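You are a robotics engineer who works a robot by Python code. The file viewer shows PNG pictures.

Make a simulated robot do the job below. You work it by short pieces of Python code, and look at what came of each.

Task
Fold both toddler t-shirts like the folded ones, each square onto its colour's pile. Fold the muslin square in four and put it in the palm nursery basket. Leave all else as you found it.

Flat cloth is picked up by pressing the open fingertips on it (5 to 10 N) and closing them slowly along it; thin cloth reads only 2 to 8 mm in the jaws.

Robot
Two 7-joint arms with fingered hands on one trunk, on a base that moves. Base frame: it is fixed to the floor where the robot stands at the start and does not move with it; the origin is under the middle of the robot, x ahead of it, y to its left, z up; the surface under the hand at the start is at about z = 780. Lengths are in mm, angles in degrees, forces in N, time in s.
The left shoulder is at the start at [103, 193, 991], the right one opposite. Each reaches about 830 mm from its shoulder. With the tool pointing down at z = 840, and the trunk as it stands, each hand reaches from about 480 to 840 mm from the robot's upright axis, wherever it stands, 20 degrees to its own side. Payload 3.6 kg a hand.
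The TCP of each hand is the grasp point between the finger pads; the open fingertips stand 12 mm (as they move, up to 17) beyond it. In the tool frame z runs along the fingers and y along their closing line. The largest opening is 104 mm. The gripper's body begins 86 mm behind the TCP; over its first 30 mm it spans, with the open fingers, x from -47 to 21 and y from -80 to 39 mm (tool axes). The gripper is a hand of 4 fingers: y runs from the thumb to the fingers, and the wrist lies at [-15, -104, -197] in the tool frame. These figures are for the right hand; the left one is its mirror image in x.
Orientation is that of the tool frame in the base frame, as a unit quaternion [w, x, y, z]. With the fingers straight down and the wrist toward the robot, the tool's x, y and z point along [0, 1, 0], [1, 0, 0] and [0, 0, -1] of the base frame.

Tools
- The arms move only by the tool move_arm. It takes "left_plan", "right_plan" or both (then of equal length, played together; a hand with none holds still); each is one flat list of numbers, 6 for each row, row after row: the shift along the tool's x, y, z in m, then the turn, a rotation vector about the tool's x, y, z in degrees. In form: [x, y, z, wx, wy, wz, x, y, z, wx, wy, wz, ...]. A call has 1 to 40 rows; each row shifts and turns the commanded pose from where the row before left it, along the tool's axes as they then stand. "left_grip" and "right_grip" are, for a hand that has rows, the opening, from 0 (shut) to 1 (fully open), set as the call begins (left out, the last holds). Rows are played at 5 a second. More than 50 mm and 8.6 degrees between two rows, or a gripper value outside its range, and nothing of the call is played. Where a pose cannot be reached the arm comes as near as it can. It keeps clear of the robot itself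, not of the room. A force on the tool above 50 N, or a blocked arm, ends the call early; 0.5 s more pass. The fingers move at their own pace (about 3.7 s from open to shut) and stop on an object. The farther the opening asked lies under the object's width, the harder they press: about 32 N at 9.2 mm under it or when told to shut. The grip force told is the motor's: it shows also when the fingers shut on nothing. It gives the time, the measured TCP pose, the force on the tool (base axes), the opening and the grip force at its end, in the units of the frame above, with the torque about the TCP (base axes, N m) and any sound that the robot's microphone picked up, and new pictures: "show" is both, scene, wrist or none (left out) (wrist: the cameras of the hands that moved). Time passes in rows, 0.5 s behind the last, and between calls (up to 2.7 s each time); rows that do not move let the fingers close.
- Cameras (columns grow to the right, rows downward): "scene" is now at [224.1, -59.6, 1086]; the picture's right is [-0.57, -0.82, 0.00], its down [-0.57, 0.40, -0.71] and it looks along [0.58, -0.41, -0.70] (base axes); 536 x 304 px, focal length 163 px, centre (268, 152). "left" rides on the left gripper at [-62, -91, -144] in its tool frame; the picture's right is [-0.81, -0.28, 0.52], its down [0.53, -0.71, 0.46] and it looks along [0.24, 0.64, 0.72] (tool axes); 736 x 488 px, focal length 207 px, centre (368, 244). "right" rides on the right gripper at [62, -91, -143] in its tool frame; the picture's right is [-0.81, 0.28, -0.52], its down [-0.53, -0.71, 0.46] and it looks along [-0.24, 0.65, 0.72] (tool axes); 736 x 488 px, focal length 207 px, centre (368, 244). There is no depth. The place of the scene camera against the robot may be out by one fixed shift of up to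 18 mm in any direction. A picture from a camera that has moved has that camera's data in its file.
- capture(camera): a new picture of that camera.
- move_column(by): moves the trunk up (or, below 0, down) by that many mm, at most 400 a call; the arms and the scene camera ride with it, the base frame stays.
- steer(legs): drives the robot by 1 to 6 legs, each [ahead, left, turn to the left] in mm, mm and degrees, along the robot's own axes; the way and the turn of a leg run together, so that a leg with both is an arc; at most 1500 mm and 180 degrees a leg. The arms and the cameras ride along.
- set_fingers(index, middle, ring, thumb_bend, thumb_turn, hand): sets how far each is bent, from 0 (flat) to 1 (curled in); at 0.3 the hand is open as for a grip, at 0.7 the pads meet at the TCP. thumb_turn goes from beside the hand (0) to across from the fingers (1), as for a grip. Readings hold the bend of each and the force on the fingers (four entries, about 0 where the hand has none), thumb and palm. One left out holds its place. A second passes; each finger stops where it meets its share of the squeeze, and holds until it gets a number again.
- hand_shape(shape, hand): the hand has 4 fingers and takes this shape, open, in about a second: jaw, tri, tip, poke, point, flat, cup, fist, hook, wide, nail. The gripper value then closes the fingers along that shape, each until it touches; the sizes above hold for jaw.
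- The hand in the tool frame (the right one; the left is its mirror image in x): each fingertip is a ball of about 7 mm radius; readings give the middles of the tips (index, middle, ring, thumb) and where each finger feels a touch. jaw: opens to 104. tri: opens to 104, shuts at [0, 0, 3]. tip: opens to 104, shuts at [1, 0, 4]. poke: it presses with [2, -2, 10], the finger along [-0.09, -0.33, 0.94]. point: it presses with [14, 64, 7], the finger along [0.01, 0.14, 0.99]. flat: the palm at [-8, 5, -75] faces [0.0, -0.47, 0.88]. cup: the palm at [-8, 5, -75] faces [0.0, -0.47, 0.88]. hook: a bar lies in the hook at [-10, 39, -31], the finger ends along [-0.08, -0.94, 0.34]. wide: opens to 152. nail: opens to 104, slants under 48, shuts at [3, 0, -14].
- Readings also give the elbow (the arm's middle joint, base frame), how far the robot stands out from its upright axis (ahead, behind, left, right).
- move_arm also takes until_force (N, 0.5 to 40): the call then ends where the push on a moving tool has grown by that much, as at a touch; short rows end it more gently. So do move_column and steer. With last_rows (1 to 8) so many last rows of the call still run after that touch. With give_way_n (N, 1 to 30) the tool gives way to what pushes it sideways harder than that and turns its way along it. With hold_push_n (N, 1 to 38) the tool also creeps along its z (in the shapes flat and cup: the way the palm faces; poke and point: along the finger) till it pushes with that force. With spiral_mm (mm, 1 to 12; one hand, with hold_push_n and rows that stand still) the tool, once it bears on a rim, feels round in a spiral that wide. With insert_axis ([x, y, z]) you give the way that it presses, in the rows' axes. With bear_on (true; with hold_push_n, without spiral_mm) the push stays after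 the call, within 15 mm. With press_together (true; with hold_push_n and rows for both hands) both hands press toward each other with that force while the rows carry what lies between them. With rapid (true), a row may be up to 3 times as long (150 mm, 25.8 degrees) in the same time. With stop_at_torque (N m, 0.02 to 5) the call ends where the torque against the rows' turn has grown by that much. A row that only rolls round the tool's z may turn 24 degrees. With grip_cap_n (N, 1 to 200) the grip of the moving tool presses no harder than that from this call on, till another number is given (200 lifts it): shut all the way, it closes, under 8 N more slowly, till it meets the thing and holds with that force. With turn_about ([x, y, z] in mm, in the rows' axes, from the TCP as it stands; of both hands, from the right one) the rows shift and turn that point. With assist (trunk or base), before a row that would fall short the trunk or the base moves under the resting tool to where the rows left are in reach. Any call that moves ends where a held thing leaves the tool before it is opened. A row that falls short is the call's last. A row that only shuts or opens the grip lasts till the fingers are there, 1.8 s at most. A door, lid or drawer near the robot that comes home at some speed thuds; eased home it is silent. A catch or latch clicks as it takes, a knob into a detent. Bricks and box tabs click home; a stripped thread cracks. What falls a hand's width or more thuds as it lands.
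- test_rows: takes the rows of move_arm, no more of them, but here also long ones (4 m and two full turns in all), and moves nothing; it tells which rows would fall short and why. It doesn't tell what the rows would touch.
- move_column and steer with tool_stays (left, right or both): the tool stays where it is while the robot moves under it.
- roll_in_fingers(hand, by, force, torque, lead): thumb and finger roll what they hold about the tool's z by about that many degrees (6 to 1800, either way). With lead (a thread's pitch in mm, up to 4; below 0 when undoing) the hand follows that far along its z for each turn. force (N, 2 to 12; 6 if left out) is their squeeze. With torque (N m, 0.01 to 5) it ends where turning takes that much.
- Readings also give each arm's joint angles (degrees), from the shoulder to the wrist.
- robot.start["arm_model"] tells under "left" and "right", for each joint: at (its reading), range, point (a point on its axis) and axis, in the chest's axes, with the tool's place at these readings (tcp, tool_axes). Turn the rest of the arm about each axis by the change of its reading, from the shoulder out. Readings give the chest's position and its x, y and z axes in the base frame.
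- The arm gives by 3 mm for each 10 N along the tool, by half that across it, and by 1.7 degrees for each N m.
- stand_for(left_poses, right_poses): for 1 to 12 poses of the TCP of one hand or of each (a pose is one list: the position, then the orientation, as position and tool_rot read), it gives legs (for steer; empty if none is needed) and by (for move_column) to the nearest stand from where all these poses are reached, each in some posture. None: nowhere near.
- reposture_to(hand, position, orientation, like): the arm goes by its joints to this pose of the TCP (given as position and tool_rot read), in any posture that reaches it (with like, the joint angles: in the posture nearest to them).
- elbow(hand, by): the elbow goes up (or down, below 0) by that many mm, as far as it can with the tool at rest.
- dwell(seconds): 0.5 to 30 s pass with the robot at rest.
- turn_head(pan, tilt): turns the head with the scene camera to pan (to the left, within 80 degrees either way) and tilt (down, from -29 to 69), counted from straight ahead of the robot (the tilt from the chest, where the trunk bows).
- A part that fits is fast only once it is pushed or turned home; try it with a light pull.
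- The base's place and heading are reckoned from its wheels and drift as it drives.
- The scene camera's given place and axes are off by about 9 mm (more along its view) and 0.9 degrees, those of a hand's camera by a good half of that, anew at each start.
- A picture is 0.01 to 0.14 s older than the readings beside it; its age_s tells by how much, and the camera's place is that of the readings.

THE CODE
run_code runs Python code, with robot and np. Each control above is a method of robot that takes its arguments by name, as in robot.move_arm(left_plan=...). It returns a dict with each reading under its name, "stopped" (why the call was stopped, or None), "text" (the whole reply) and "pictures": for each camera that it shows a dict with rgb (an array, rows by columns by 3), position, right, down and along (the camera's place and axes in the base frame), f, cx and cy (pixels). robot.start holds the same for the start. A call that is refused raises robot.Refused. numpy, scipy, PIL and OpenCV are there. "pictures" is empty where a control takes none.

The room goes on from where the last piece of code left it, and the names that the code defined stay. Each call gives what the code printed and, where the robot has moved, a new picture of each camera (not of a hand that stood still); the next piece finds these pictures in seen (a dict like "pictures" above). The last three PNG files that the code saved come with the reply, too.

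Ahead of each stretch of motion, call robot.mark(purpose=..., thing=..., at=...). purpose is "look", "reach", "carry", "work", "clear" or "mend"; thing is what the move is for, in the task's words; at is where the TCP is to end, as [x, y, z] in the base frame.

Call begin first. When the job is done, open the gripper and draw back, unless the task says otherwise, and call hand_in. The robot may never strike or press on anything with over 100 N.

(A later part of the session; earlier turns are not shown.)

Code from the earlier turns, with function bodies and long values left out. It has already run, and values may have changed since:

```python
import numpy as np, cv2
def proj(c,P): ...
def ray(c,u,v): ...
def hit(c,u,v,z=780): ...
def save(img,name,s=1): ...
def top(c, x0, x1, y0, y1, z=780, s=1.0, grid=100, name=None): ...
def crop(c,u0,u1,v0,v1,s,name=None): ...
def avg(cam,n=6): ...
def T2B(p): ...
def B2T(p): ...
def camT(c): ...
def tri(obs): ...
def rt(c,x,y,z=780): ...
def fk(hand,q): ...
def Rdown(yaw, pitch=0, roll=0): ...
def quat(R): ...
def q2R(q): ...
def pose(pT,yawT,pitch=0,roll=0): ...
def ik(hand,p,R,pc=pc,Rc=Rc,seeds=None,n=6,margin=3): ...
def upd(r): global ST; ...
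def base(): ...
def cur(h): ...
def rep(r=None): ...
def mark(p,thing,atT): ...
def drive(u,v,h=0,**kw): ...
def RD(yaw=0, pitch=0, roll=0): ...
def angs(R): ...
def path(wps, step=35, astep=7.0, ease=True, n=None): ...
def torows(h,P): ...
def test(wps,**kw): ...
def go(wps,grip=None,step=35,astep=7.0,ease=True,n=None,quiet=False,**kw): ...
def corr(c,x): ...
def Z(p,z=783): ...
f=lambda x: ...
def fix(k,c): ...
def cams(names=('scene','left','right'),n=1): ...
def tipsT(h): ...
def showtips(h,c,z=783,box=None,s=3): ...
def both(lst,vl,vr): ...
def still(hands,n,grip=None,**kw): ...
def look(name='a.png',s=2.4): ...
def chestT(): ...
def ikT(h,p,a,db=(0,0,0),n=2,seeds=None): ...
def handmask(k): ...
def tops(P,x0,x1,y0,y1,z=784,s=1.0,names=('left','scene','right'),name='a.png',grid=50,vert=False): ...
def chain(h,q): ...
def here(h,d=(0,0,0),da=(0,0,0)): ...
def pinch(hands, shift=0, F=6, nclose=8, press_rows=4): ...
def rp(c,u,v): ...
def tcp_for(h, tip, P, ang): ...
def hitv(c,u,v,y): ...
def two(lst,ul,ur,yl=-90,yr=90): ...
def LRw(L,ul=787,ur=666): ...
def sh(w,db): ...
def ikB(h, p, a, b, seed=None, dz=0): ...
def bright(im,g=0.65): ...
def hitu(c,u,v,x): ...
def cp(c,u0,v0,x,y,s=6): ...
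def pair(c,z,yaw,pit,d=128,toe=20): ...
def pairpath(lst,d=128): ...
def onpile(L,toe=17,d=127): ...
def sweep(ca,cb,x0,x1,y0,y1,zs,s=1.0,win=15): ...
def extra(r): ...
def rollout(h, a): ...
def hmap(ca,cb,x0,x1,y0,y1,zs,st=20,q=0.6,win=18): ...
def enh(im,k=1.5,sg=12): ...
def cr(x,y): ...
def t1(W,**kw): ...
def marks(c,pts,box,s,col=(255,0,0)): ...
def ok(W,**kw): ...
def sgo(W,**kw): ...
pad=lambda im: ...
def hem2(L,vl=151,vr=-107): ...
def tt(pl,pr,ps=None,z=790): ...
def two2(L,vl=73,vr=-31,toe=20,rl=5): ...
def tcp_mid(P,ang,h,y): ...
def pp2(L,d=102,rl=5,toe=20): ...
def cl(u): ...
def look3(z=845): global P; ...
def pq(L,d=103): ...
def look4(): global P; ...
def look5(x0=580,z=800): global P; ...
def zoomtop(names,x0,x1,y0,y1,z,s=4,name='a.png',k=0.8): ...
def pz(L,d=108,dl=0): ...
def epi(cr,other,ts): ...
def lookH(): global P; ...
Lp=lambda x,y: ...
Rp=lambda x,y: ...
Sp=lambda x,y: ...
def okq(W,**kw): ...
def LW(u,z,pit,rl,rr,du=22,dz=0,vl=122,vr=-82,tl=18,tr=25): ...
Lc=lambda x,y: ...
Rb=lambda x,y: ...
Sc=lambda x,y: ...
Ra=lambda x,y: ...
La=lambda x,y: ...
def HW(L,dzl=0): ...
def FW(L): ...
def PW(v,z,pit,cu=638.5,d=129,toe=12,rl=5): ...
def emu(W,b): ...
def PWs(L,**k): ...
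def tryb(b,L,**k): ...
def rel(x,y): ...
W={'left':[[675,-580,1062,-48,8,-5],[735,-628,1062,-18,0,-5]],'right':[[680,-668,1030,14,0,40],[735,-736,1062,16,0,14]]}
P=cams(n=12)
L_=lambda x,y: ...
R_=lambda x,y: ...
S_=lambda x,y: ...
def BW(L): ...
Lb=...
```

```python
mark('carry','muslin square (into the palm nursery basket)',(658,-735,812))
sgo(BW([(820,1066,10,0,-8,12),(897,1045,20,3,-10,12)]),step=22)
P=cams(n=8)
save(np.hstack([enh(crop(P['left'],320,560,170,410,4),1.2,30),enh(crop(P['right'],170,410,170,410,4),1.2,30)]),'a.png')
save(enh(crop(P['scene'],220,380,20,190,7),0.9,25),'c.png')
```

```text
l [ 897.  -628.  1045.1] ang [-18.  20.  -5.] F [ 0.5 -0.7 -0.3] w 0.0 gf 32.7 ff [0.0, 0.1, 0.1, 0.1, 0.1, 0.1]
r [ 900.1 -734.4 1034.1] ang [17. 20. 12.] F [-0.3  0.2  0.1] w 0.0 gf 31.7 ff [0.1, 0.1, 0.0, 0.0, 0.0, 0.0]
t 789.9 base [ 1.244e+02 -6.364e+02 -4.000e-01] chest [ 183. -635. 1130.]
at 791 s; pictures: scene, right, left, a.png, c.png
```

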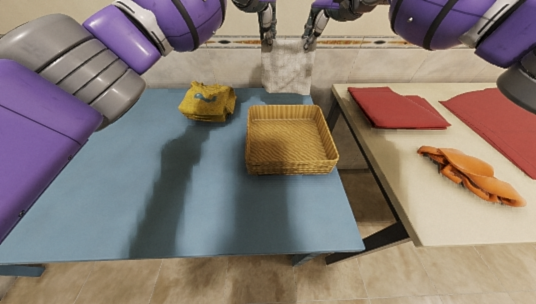

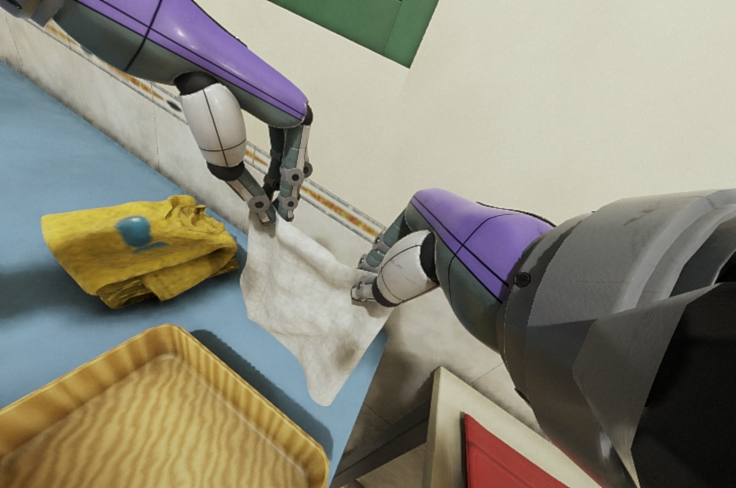

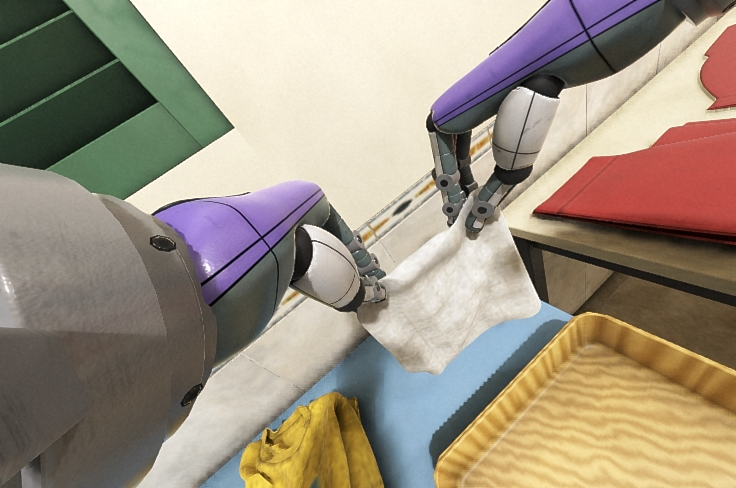

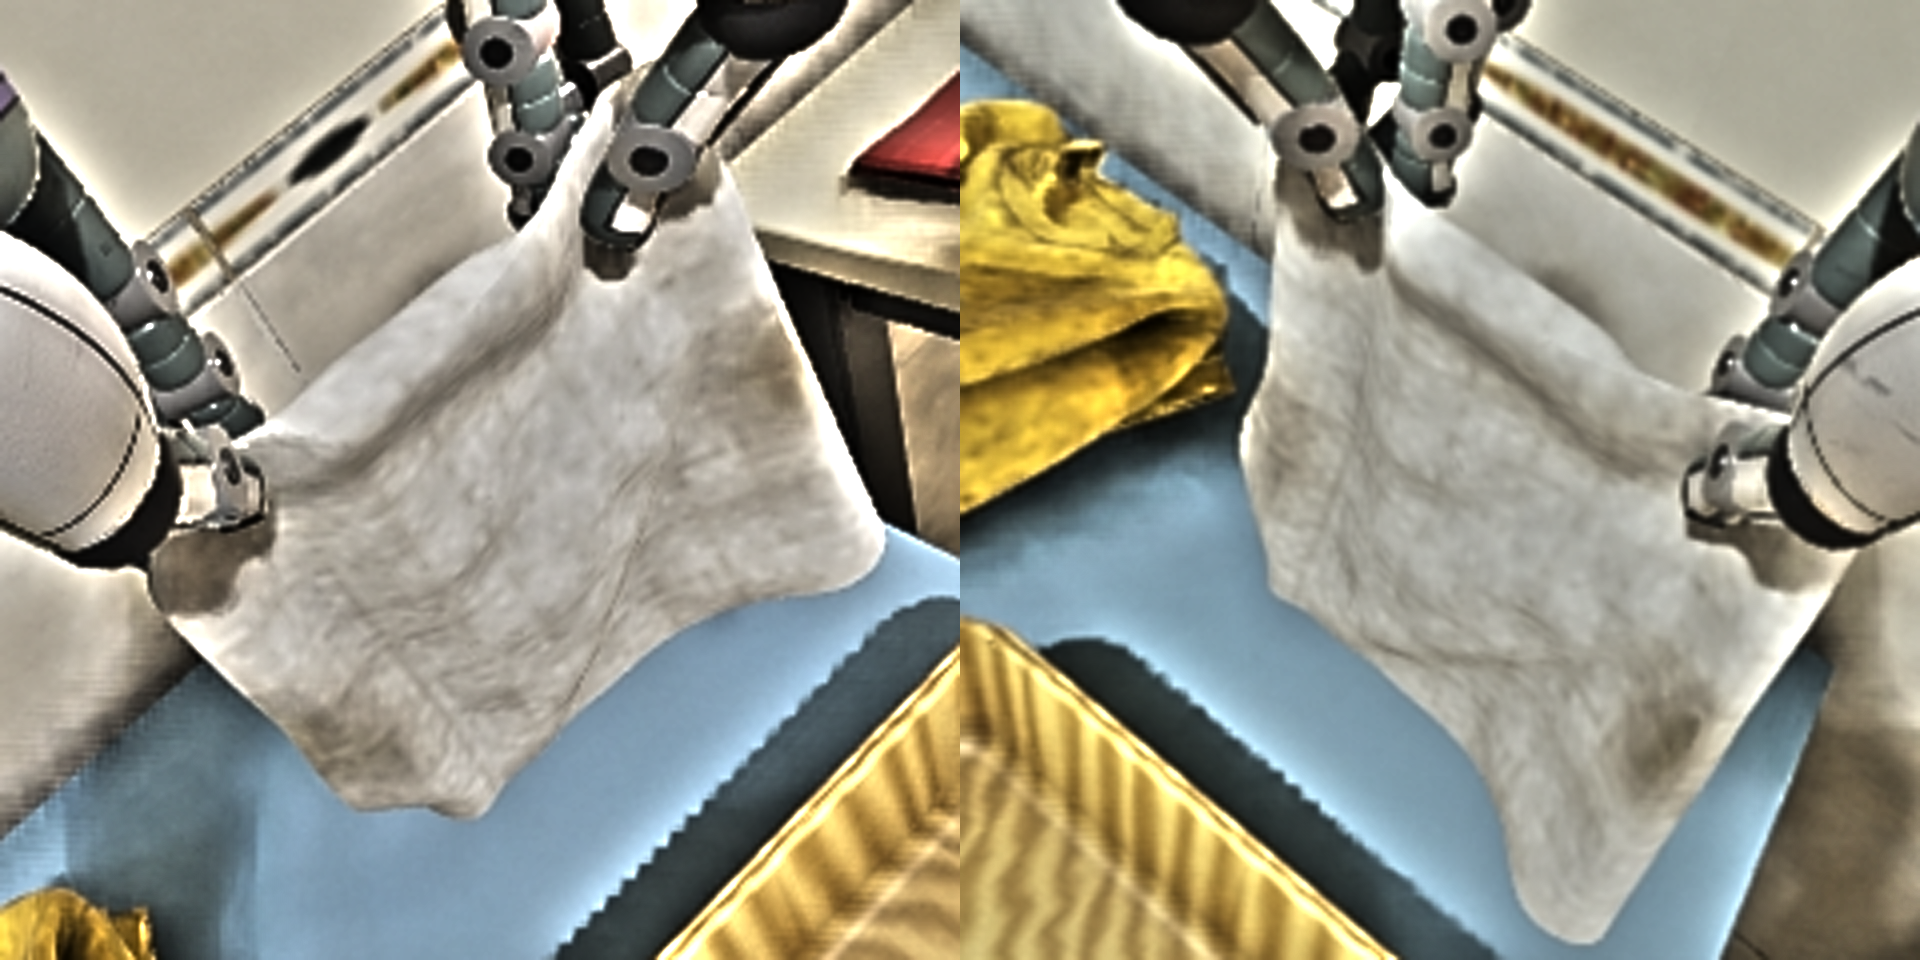

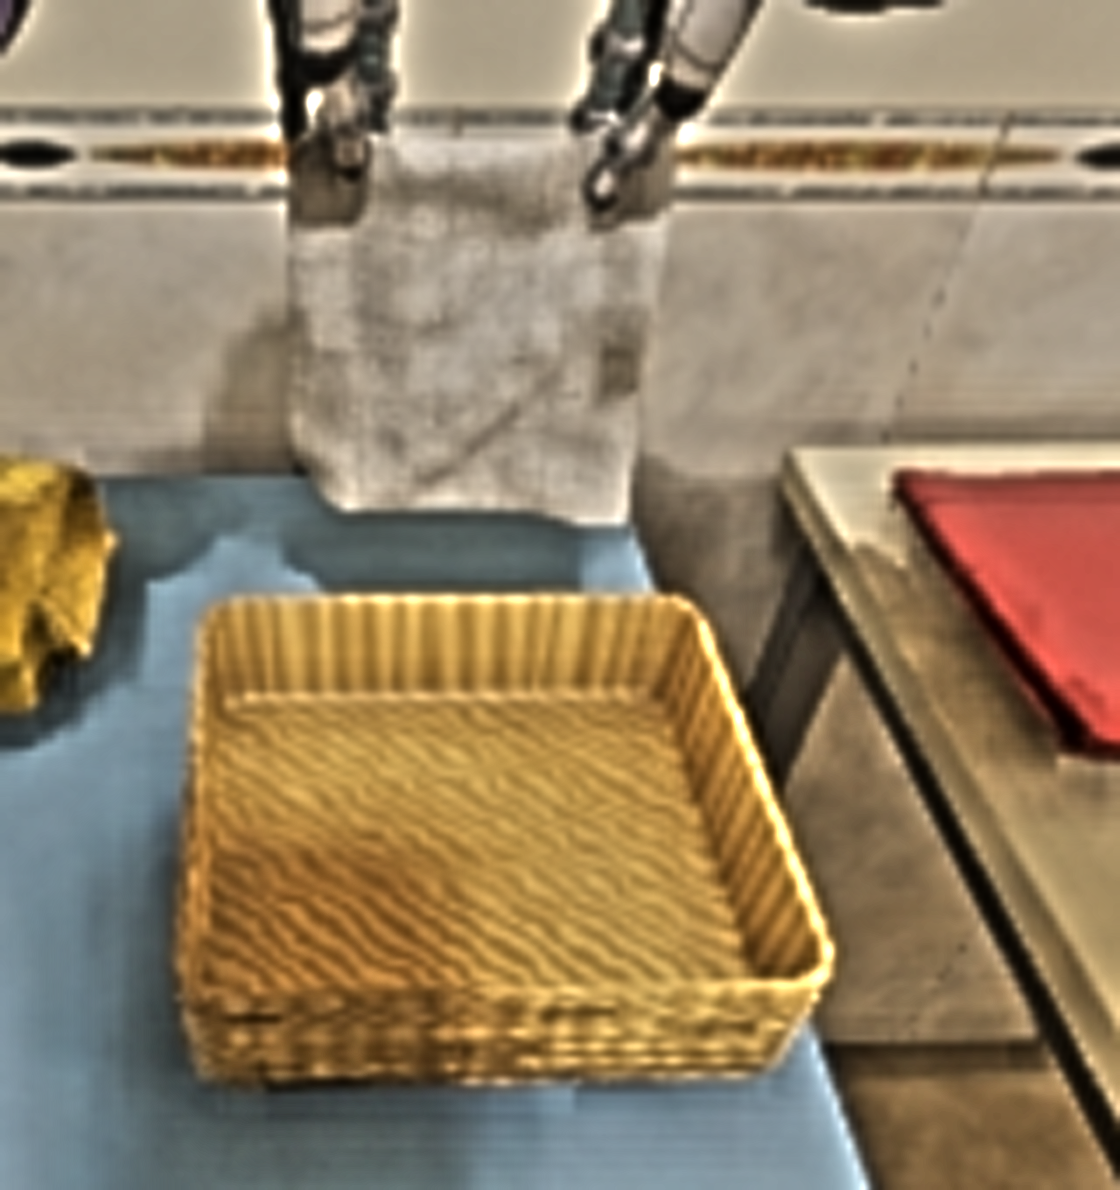

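```python
sgo(BW([(885,995,18,2,-10,12),(830,972,12,2,-10,11),(765,942,4,5,-8,10),(700,895,-5,8,-5,8),(660,858,-10,10,-2,7),(648,840,-12,10,0,6)]),step=15)
P=cams(n=8)
zoomtop(('left','scene','right'),560,880,-840,-540,795,s=2)
```

```text
l [ 648.1 -627.3  839.5] ang [-18. -12.  -5.] F [ 1.  -1.7  0. ] w 0.0 gf 32.4 ff [0.1, 0.0, 0.1, 0.0, 0.0, 0.0]
r [ 658.1 -734.6  839.9] ang [ 17. -12.   6.] F [0.3 0.8 0. ] w 0.0 gf 31.9 ff [0.0, 0.0, 0.0, 0.0, 0.0, 0.0]
t 796.5 base [ 1.244e+02 -6.364e+02 -4.000e-01] chest [ 183. -635. 1130.]
at 797 s; pictures: scene, right, left, a.png
```

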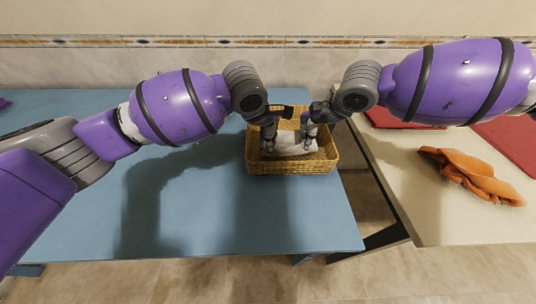

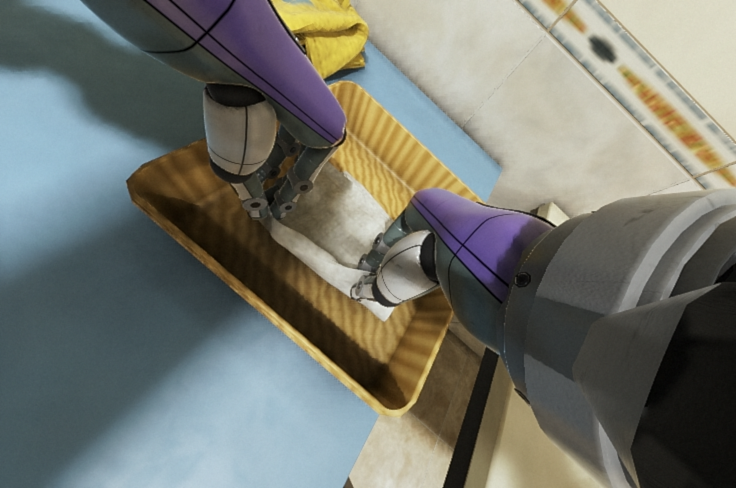

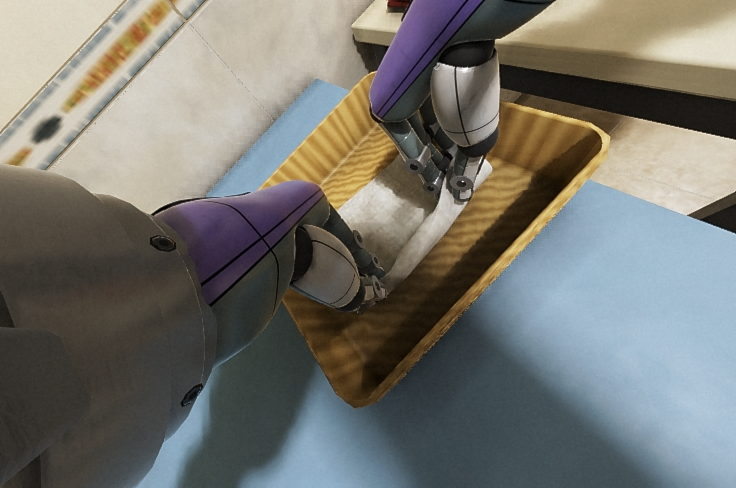

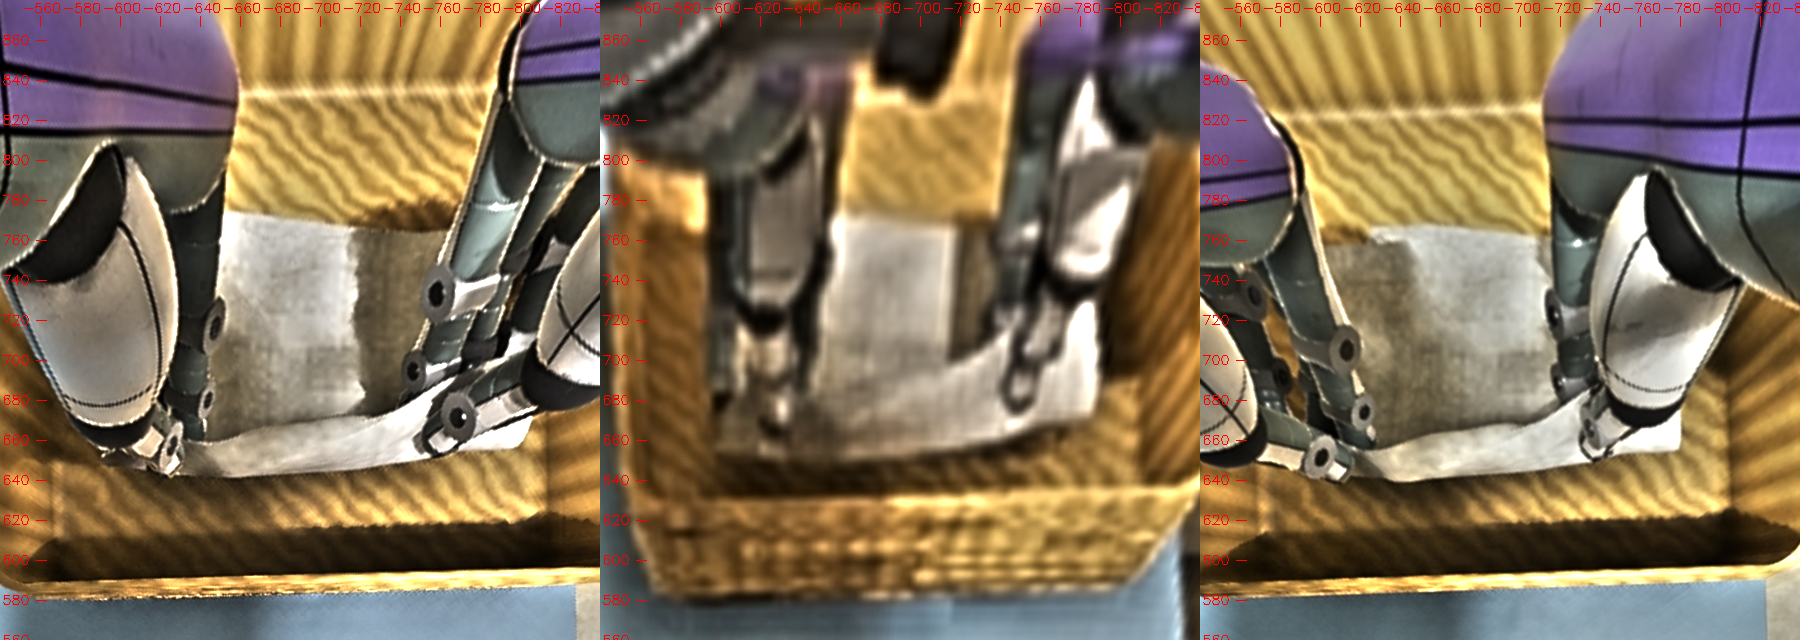

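```python
mark('mend','muslin square (lay it flat in the basket)',(678,-735,822))
Lb=[(700,900,-4,8,-4,8),(775,1010,6,4,-8,11),(835,1050,14,2,-10,12),(885,1035,19,2,-10,12),(878,990,19,2,-10,12),(815,938,15,3,-9,11),(762,890,11,5,-7,10),(714,846,8,8,-4,8),(685,822,5,10,-1,6)]
sgo(BW(Lb),step=17)
P=cams(n=8)
zoomtop(('left','scene','right'),560,880,-840,-540,795,s=2)
```

```text
l [ 684.6 -627.9  822.3] ang [-18.   5.  -5.] F [ 0.9 -1.1  0. ] w 0.0 gf 31.8 ff [0.0, 0.0, 0.0, 0.1, 0.0, 0.0]
r [ 694.8 -734.7  820.7] ang [17.  5.  6.] F [-0.1  0.3  0.2] w 0.0 gf 31.7 ff [0.1, 0.0, 0.0, 0.0, 0.0, 0.1]
t 804.9 base [ 1.244e+02 -6.364e+02 -4.000e-01] chest [ 182. -635. 1130.]
at 805 s; pictures: scene, right, left, a.png
```

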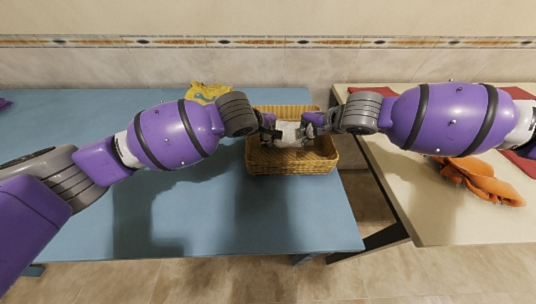

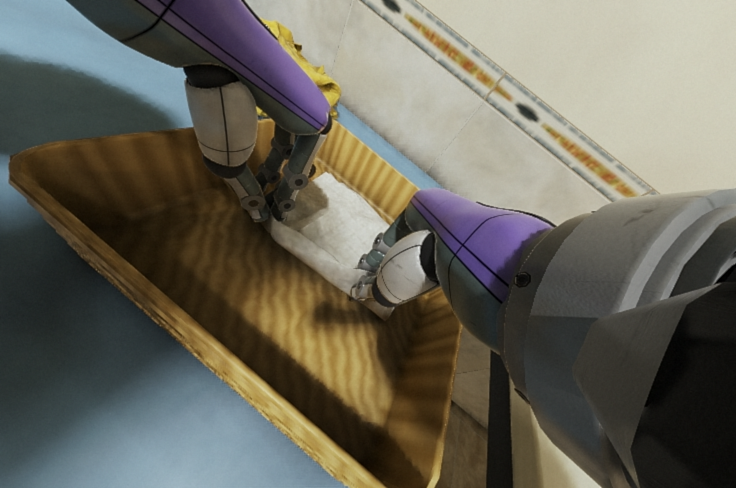

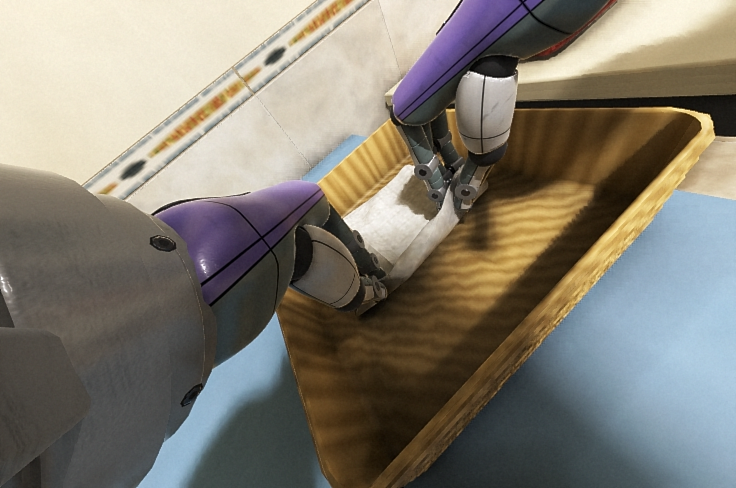

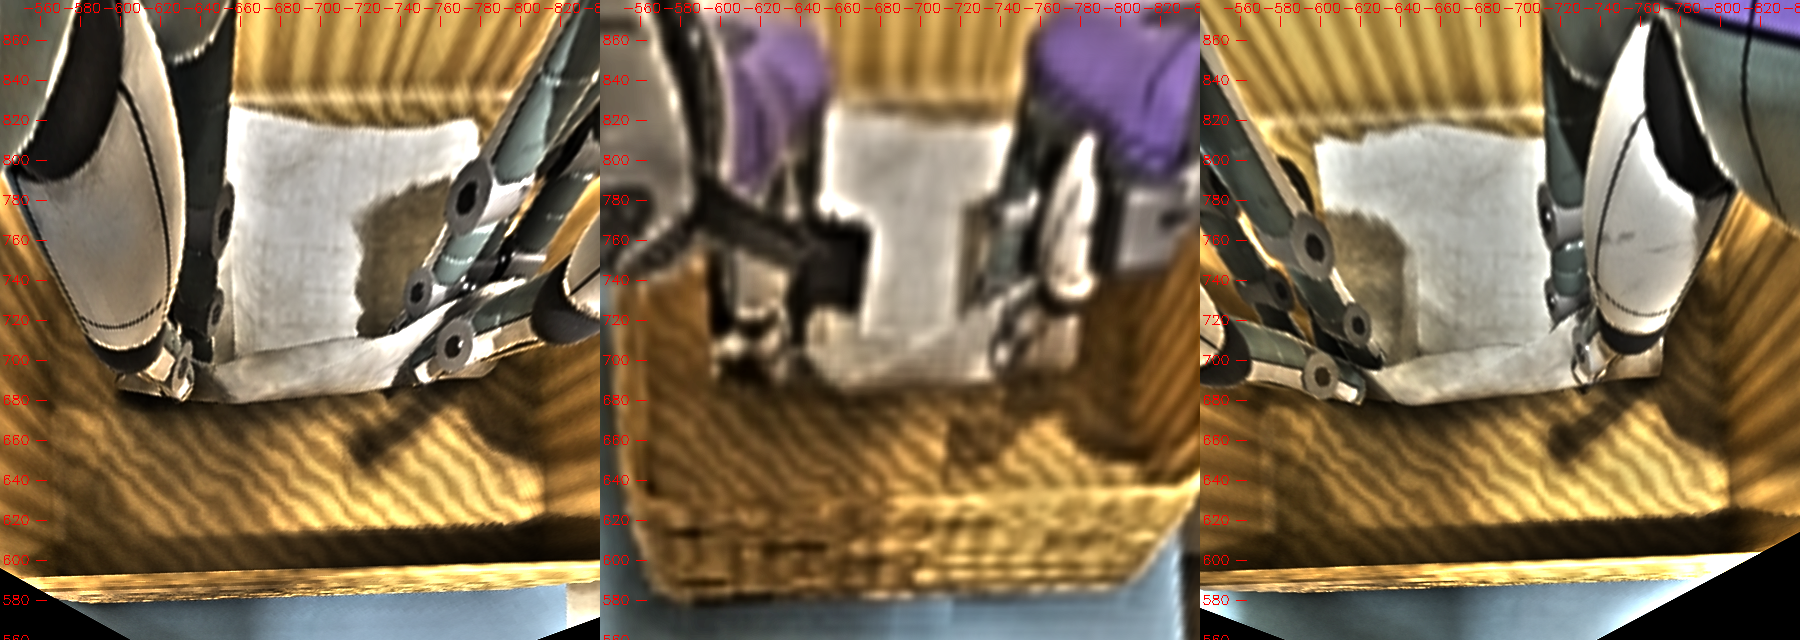

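```python
mark('carry','muslin square (into the palm nursery basket)',(676,-735,808))
sgo(BW([(666,808,5,10,0,5)]),step=4,ease=False,until_force=2.5)
mark('clear','muslin square',(655,-735,806))
still(['left','right'],3,grip=0.14)
sgo(BW([(655,806,-5,8,0,4),(644,806,-14,6,0,4)]),step=4,astep=3,ease=False,until_force=2.5)
P=cams(n=8)
zoomtop(('left','scene','right'),560,880,-840,-540,795,s=2)
```

```text
STOPPED: stopped in row 6 (right hand): the force on the tool changed by as much as was asked; the commanded pose now lies on the row's line, as far along as the tool got
l [ 666.3 -628.2  808.8] ang [-18.   5.  -5.] F [ 1.2 -1.3  1. ] w 0.0 gf 31.5 ff [0.0, 0.0, 0.1, 0.0, 0.0, 0.0]
r [ 676.1 -735.   809.5] ang [17.  5.  5.] F [-0.   1.2  2.4] w 0.0 gf 31.8 ff [0.1, 0.0, 0.0, 0.0, 0.0, 0.0]
t 807.1 base [ 1.244e+02 -6.364e+02 -4.000e-01] chest [ 182. -635. 1130.]
l [ 666.5 -628.1  808.5] ang [-18.   5.  -5.] F [ 0.7 -0.4  0.2] w 14.2 gf 0.1 ff [0.0, 0.1, 0.1, 0.1, 0.0, 0.1]
r [ 676.9 -735.2  808.9] ang [17.  5.  5.] F [0.3 0.1 0. ] w 14.8 gf 0.1 ff [0.0, 0.0, 0.0, 0.1, 0.0, 0.0]
t 808.5 base [ 1.244e+02 -6.364e+02 -4.000e-01] chest [ 182. -635. 1130.]
l [ 644.1 -628.2  805.6] ang [-18. -14.  -5.] F [ 0.7 -0.3 -0.1] w 14.2 gf 0.0 ff [0.0, 0.0, 0.0, 0.1, 0.0, 0.1]
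r [ 649.9 -735.1  806.5] ang [ 17. -14.   4.] F [ 0.7 -0.1  0. ] w 14.8 gf 0.0 ff [0.0, 0.1, 0.0, 0.1, 0.0, 0.0]
t 810.4 base [ 1.244e+02 -6.364e+02 -4.000e-01] chest [ 182. -635. 1130.]
at 811 s; pictures: scene, right, left, a.png
```

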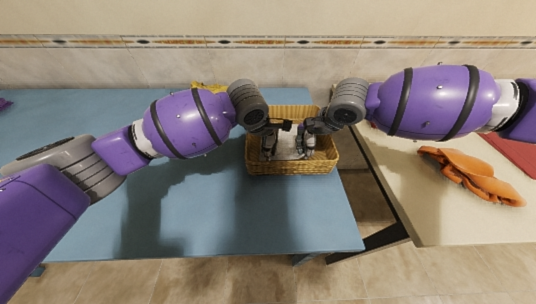

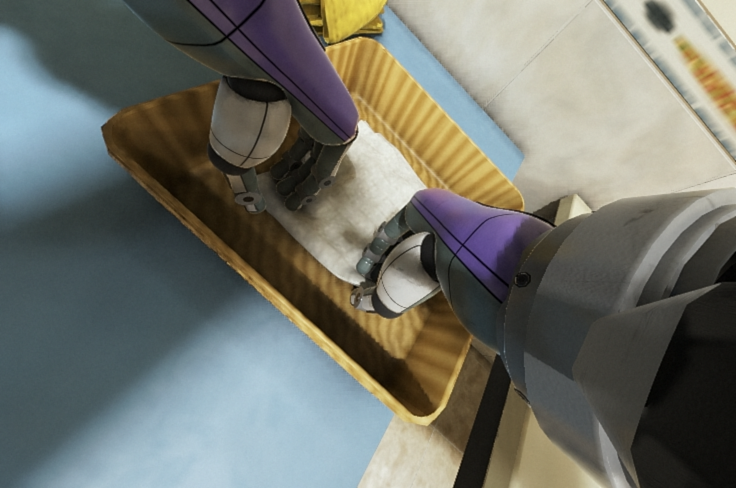

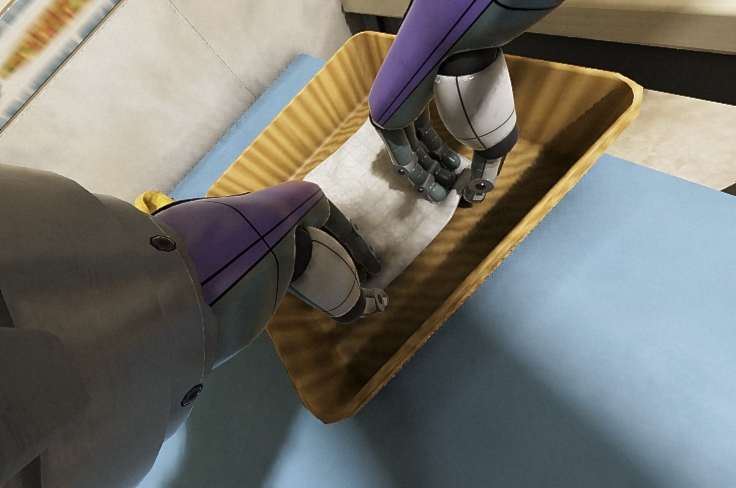

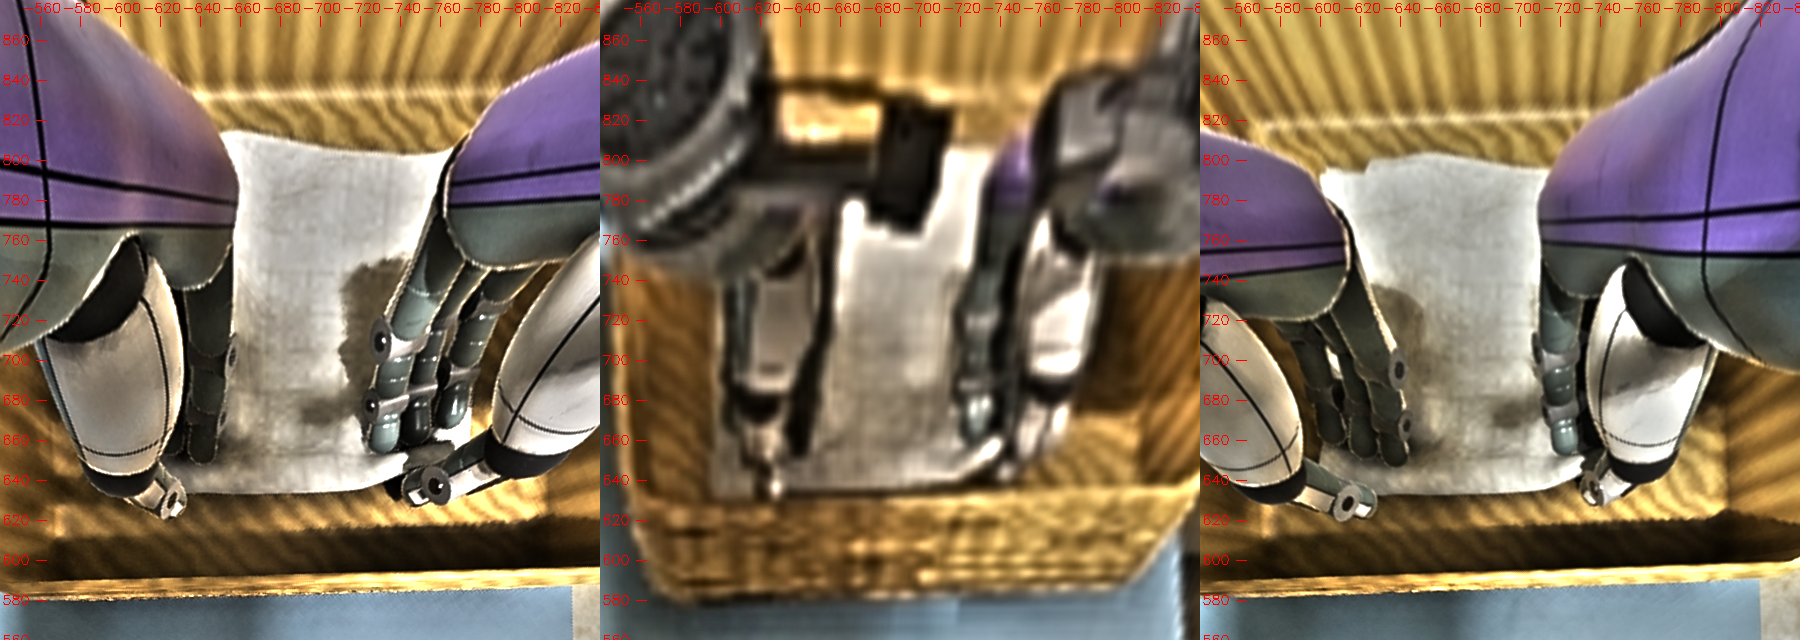

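```python
mark('clear','muslin square',(640,-800,960))
W={'left':[[646,-628,840,-18,-13,-5],[648,-622,895,-20,-10,-6],[640,-565,960,-25,-5,-12]],'right':[[652,-735,840,17,-13,4],[652,-741,895,19,-10,6],[640,-800,960,25,-5,12]]}
sgo(W,step=18)
P=cams(n=14)
zoomtop(('left','scene','right'),590,850,-820,-555,795,s=2.3,k=1.2)
save(np.hstack([enh(crop(P['left'],370,560,190,380,5),1.2,30),enh(crop(P['right'],180,370,190,380,5),1.2,30)]),'b.png')
save(enh(crop(P['scene'],235,350,95,185,12),0.9,25),'c.png')
```

```text
l [ 640.2 -565.8  959.9] ang [-25.  -5. -12.] F [ 0.5 -0.6 -0.1] w 14.2 gf 0.0 ff [0.0, 0.1, 0.0, 0.0, 0.0, 0.0]
r [ 640.  -800.1  959.8] ang [25. -5. 12.] F [ 0.6 -0.5 -0.3] w 14.8 gf 0.0 ff [0.0, 0.1, 0.0, 0.1, 0.1, 0.1]
t 813.7 base [ 1.244e+02 -6.364e+02 -4.000e-01] chest [ 182. -635. 1131.]
at 814 s; pictures: scene, right, left, a.png, b.png, c.png
```

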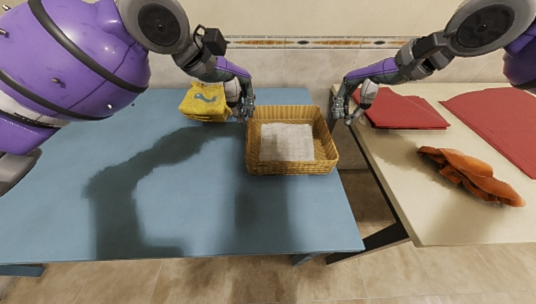

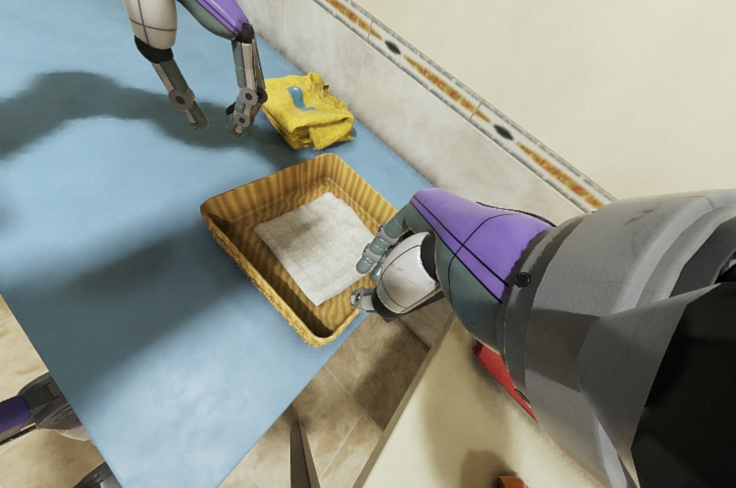

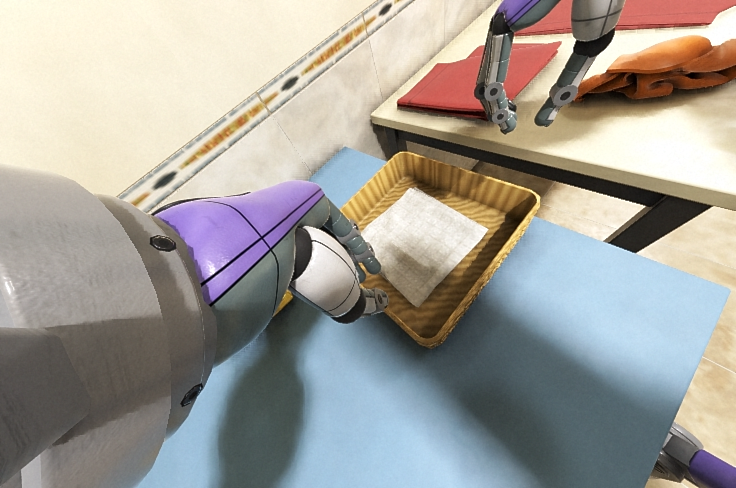

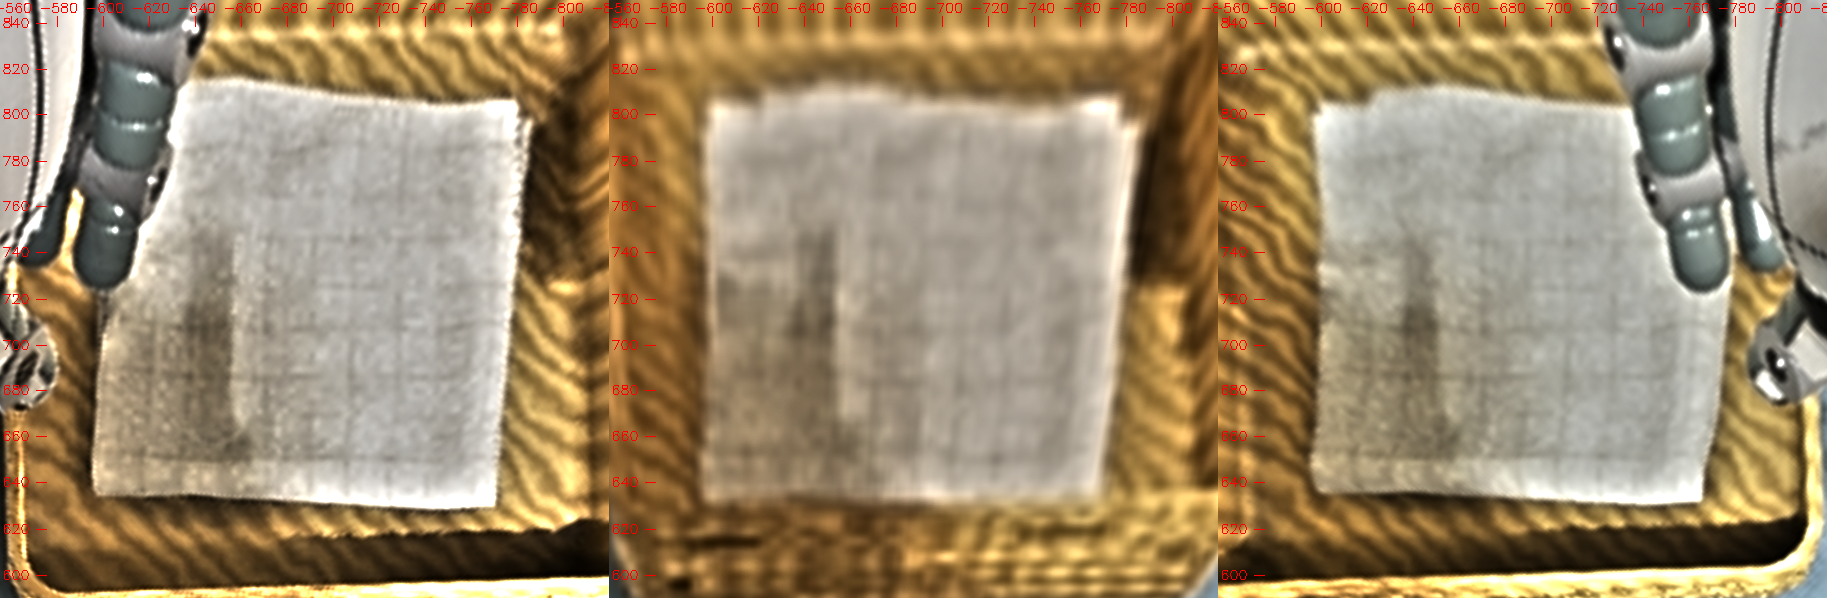

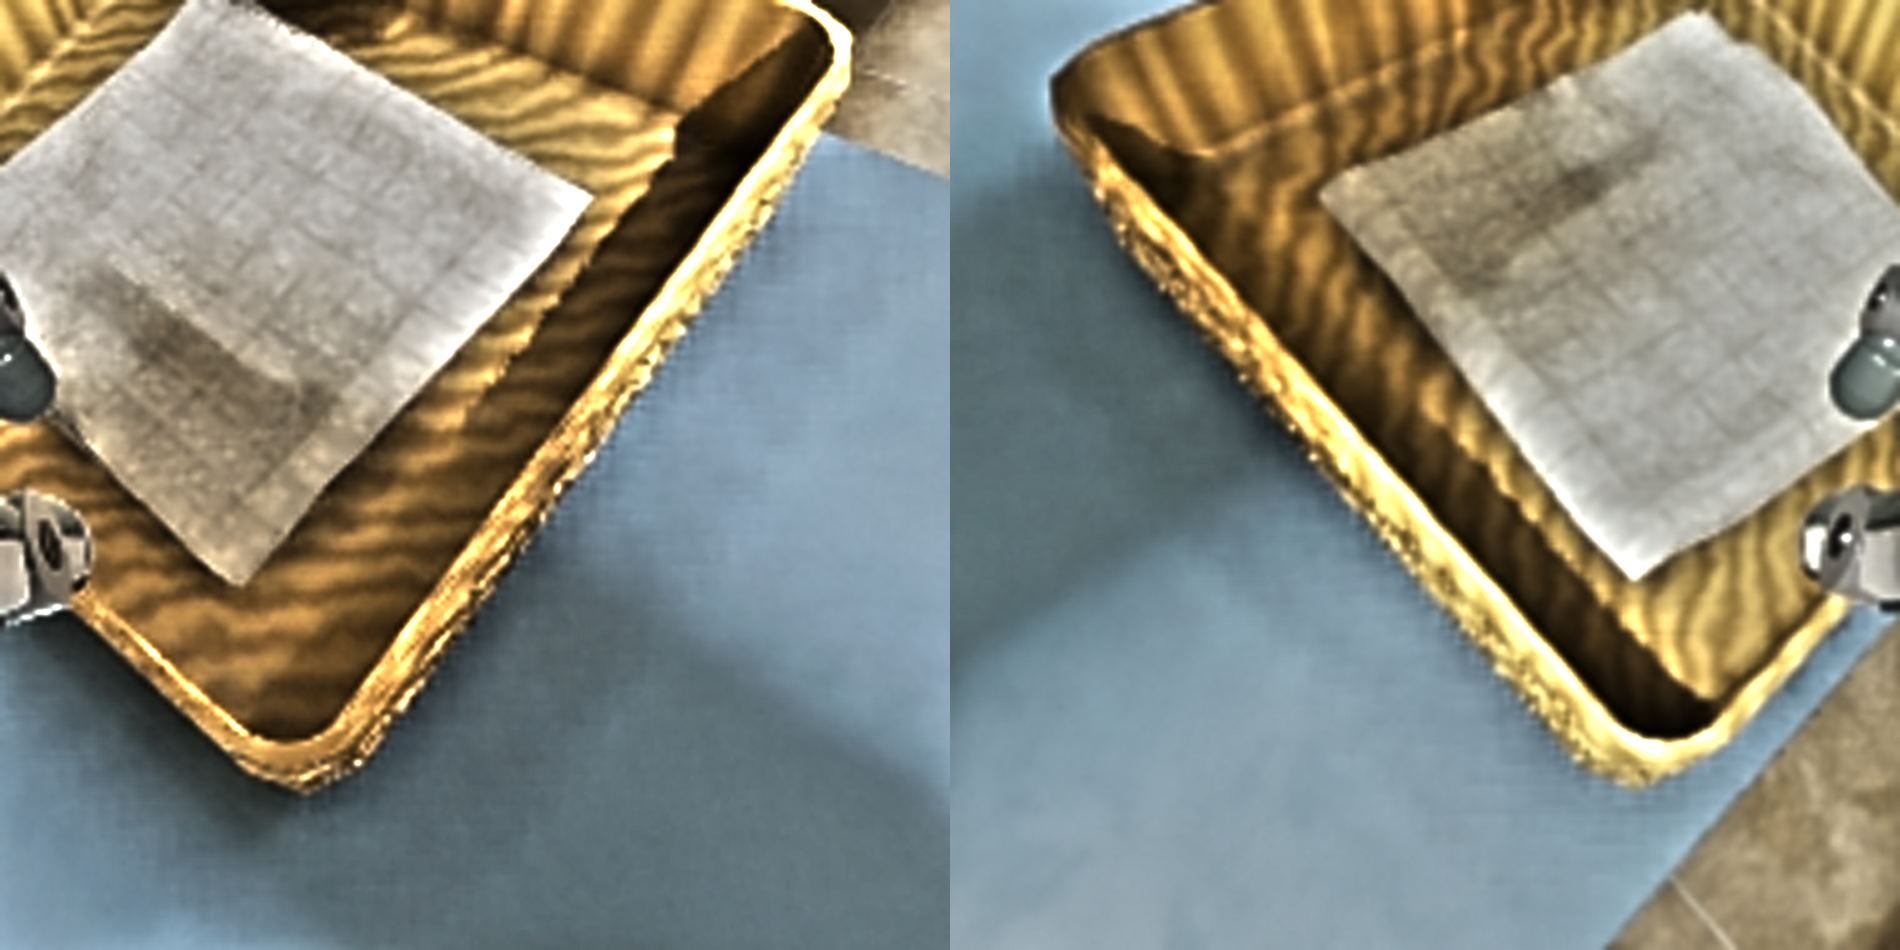

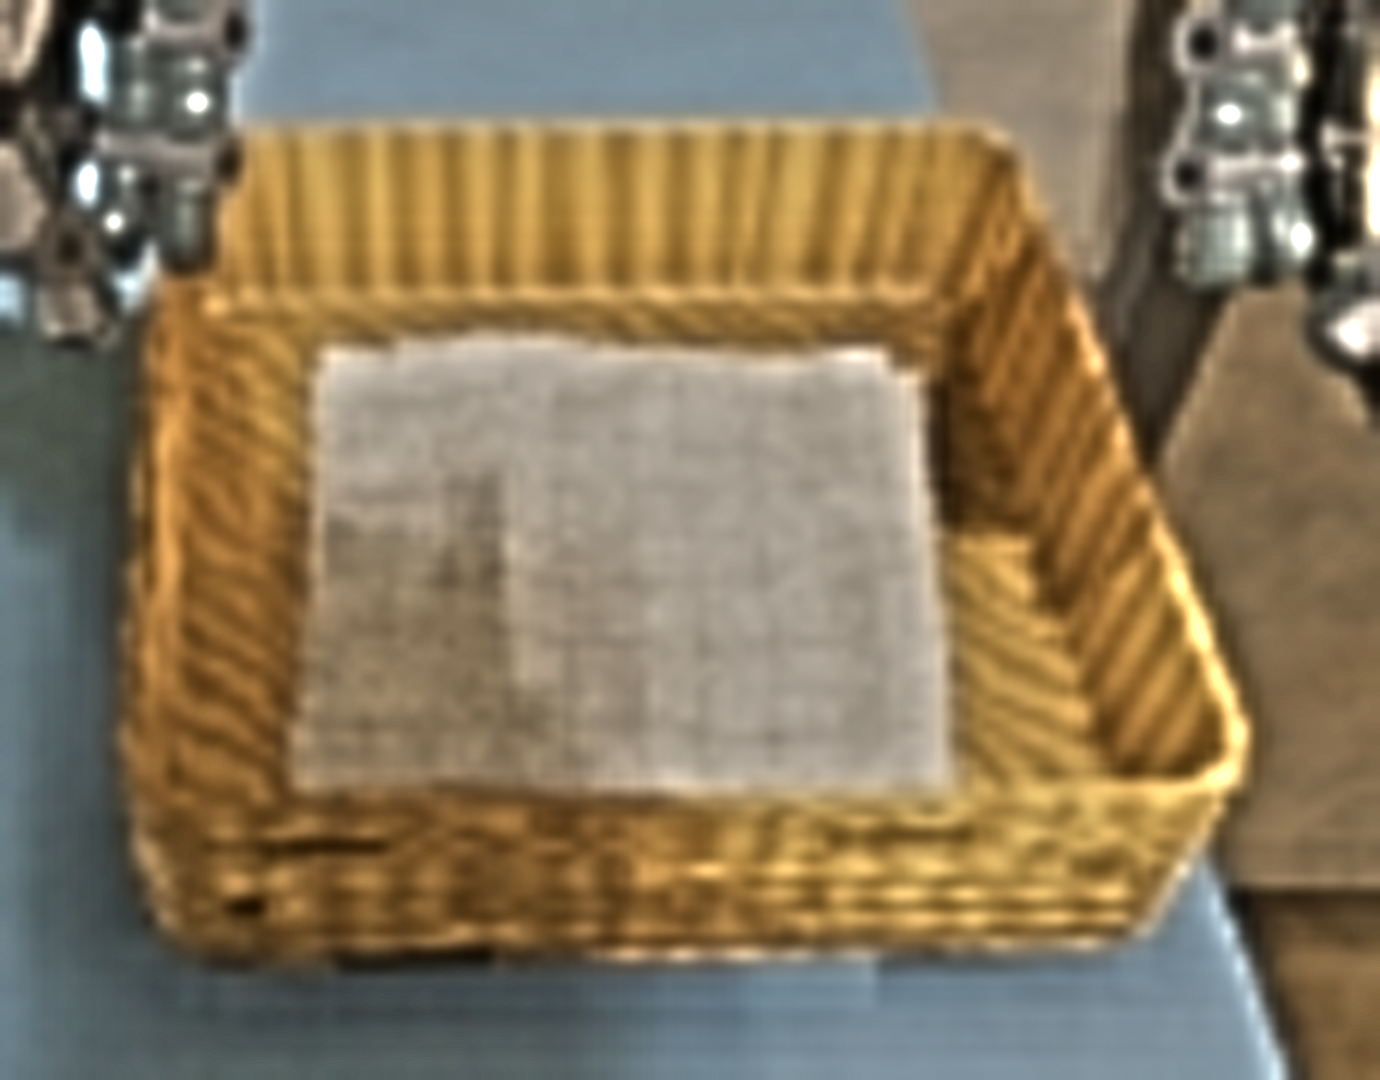

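```python
mark('clear','muslin square',(545,-830,1010))
W={'left':[[560,-470,1010,-12,0,-10]],'right':[[545,-830,1010,25,0,12]]}
sgo(W,grip=1.0,step=18)
P=cams(n=16)
zoomtop(('left','scene','right'),790,1070,-540,-260,850,s=2.2,k=0.8)
ims=[]
for k in('left','scene','right'):
    q,z=proj(P[k],(925,-395,840));x,y=int(q[0]),int(q[1]);print(k,x,y,z)
    h=int(P[k]['f']*170/z)
    if h<x<P[k]['rgb'].shape[1]-h and h<y<P[k]['rgb'].shape[0]-h:
        ims.append(cv2.resize(np.asarray(P[k]['rgb']).astype(np.uint8)[y-h:y+h,x-h:x+h],(620,620),interpolation=cv2.INTER_CUBIC))
save(enh(np.hstack(ims),0.7,25),'b.png')
```

```text
l [ 559.1 -469.7 1010.3] ang [-12.  -0. -10.] F [ 0.6 -0.5  0.3] w 97.3 gf 0.0 ff [0.0, 0.1, 0.1, 0.0, 0.0, 0.0]
r [ 544.9 -830.1 1009.9] ang [25. -0. 12.] F [ 0.5 -0.3  0.1] w 96.7 gf 0.1 ff [0.0, 0.0, 0.0, 0.1, 0.0, 0.0]
t 816.4 base [ 1.244e+02 -6.364e+02 -4.000e-01] chest [ 182. -635. 1131.]
left 305 224 545.3120267922152
scene 211 94 657.8626670717583
right 327 129 627.2605498237267
at 836 s; pictures: scene, right, left, a.png, b.png
```

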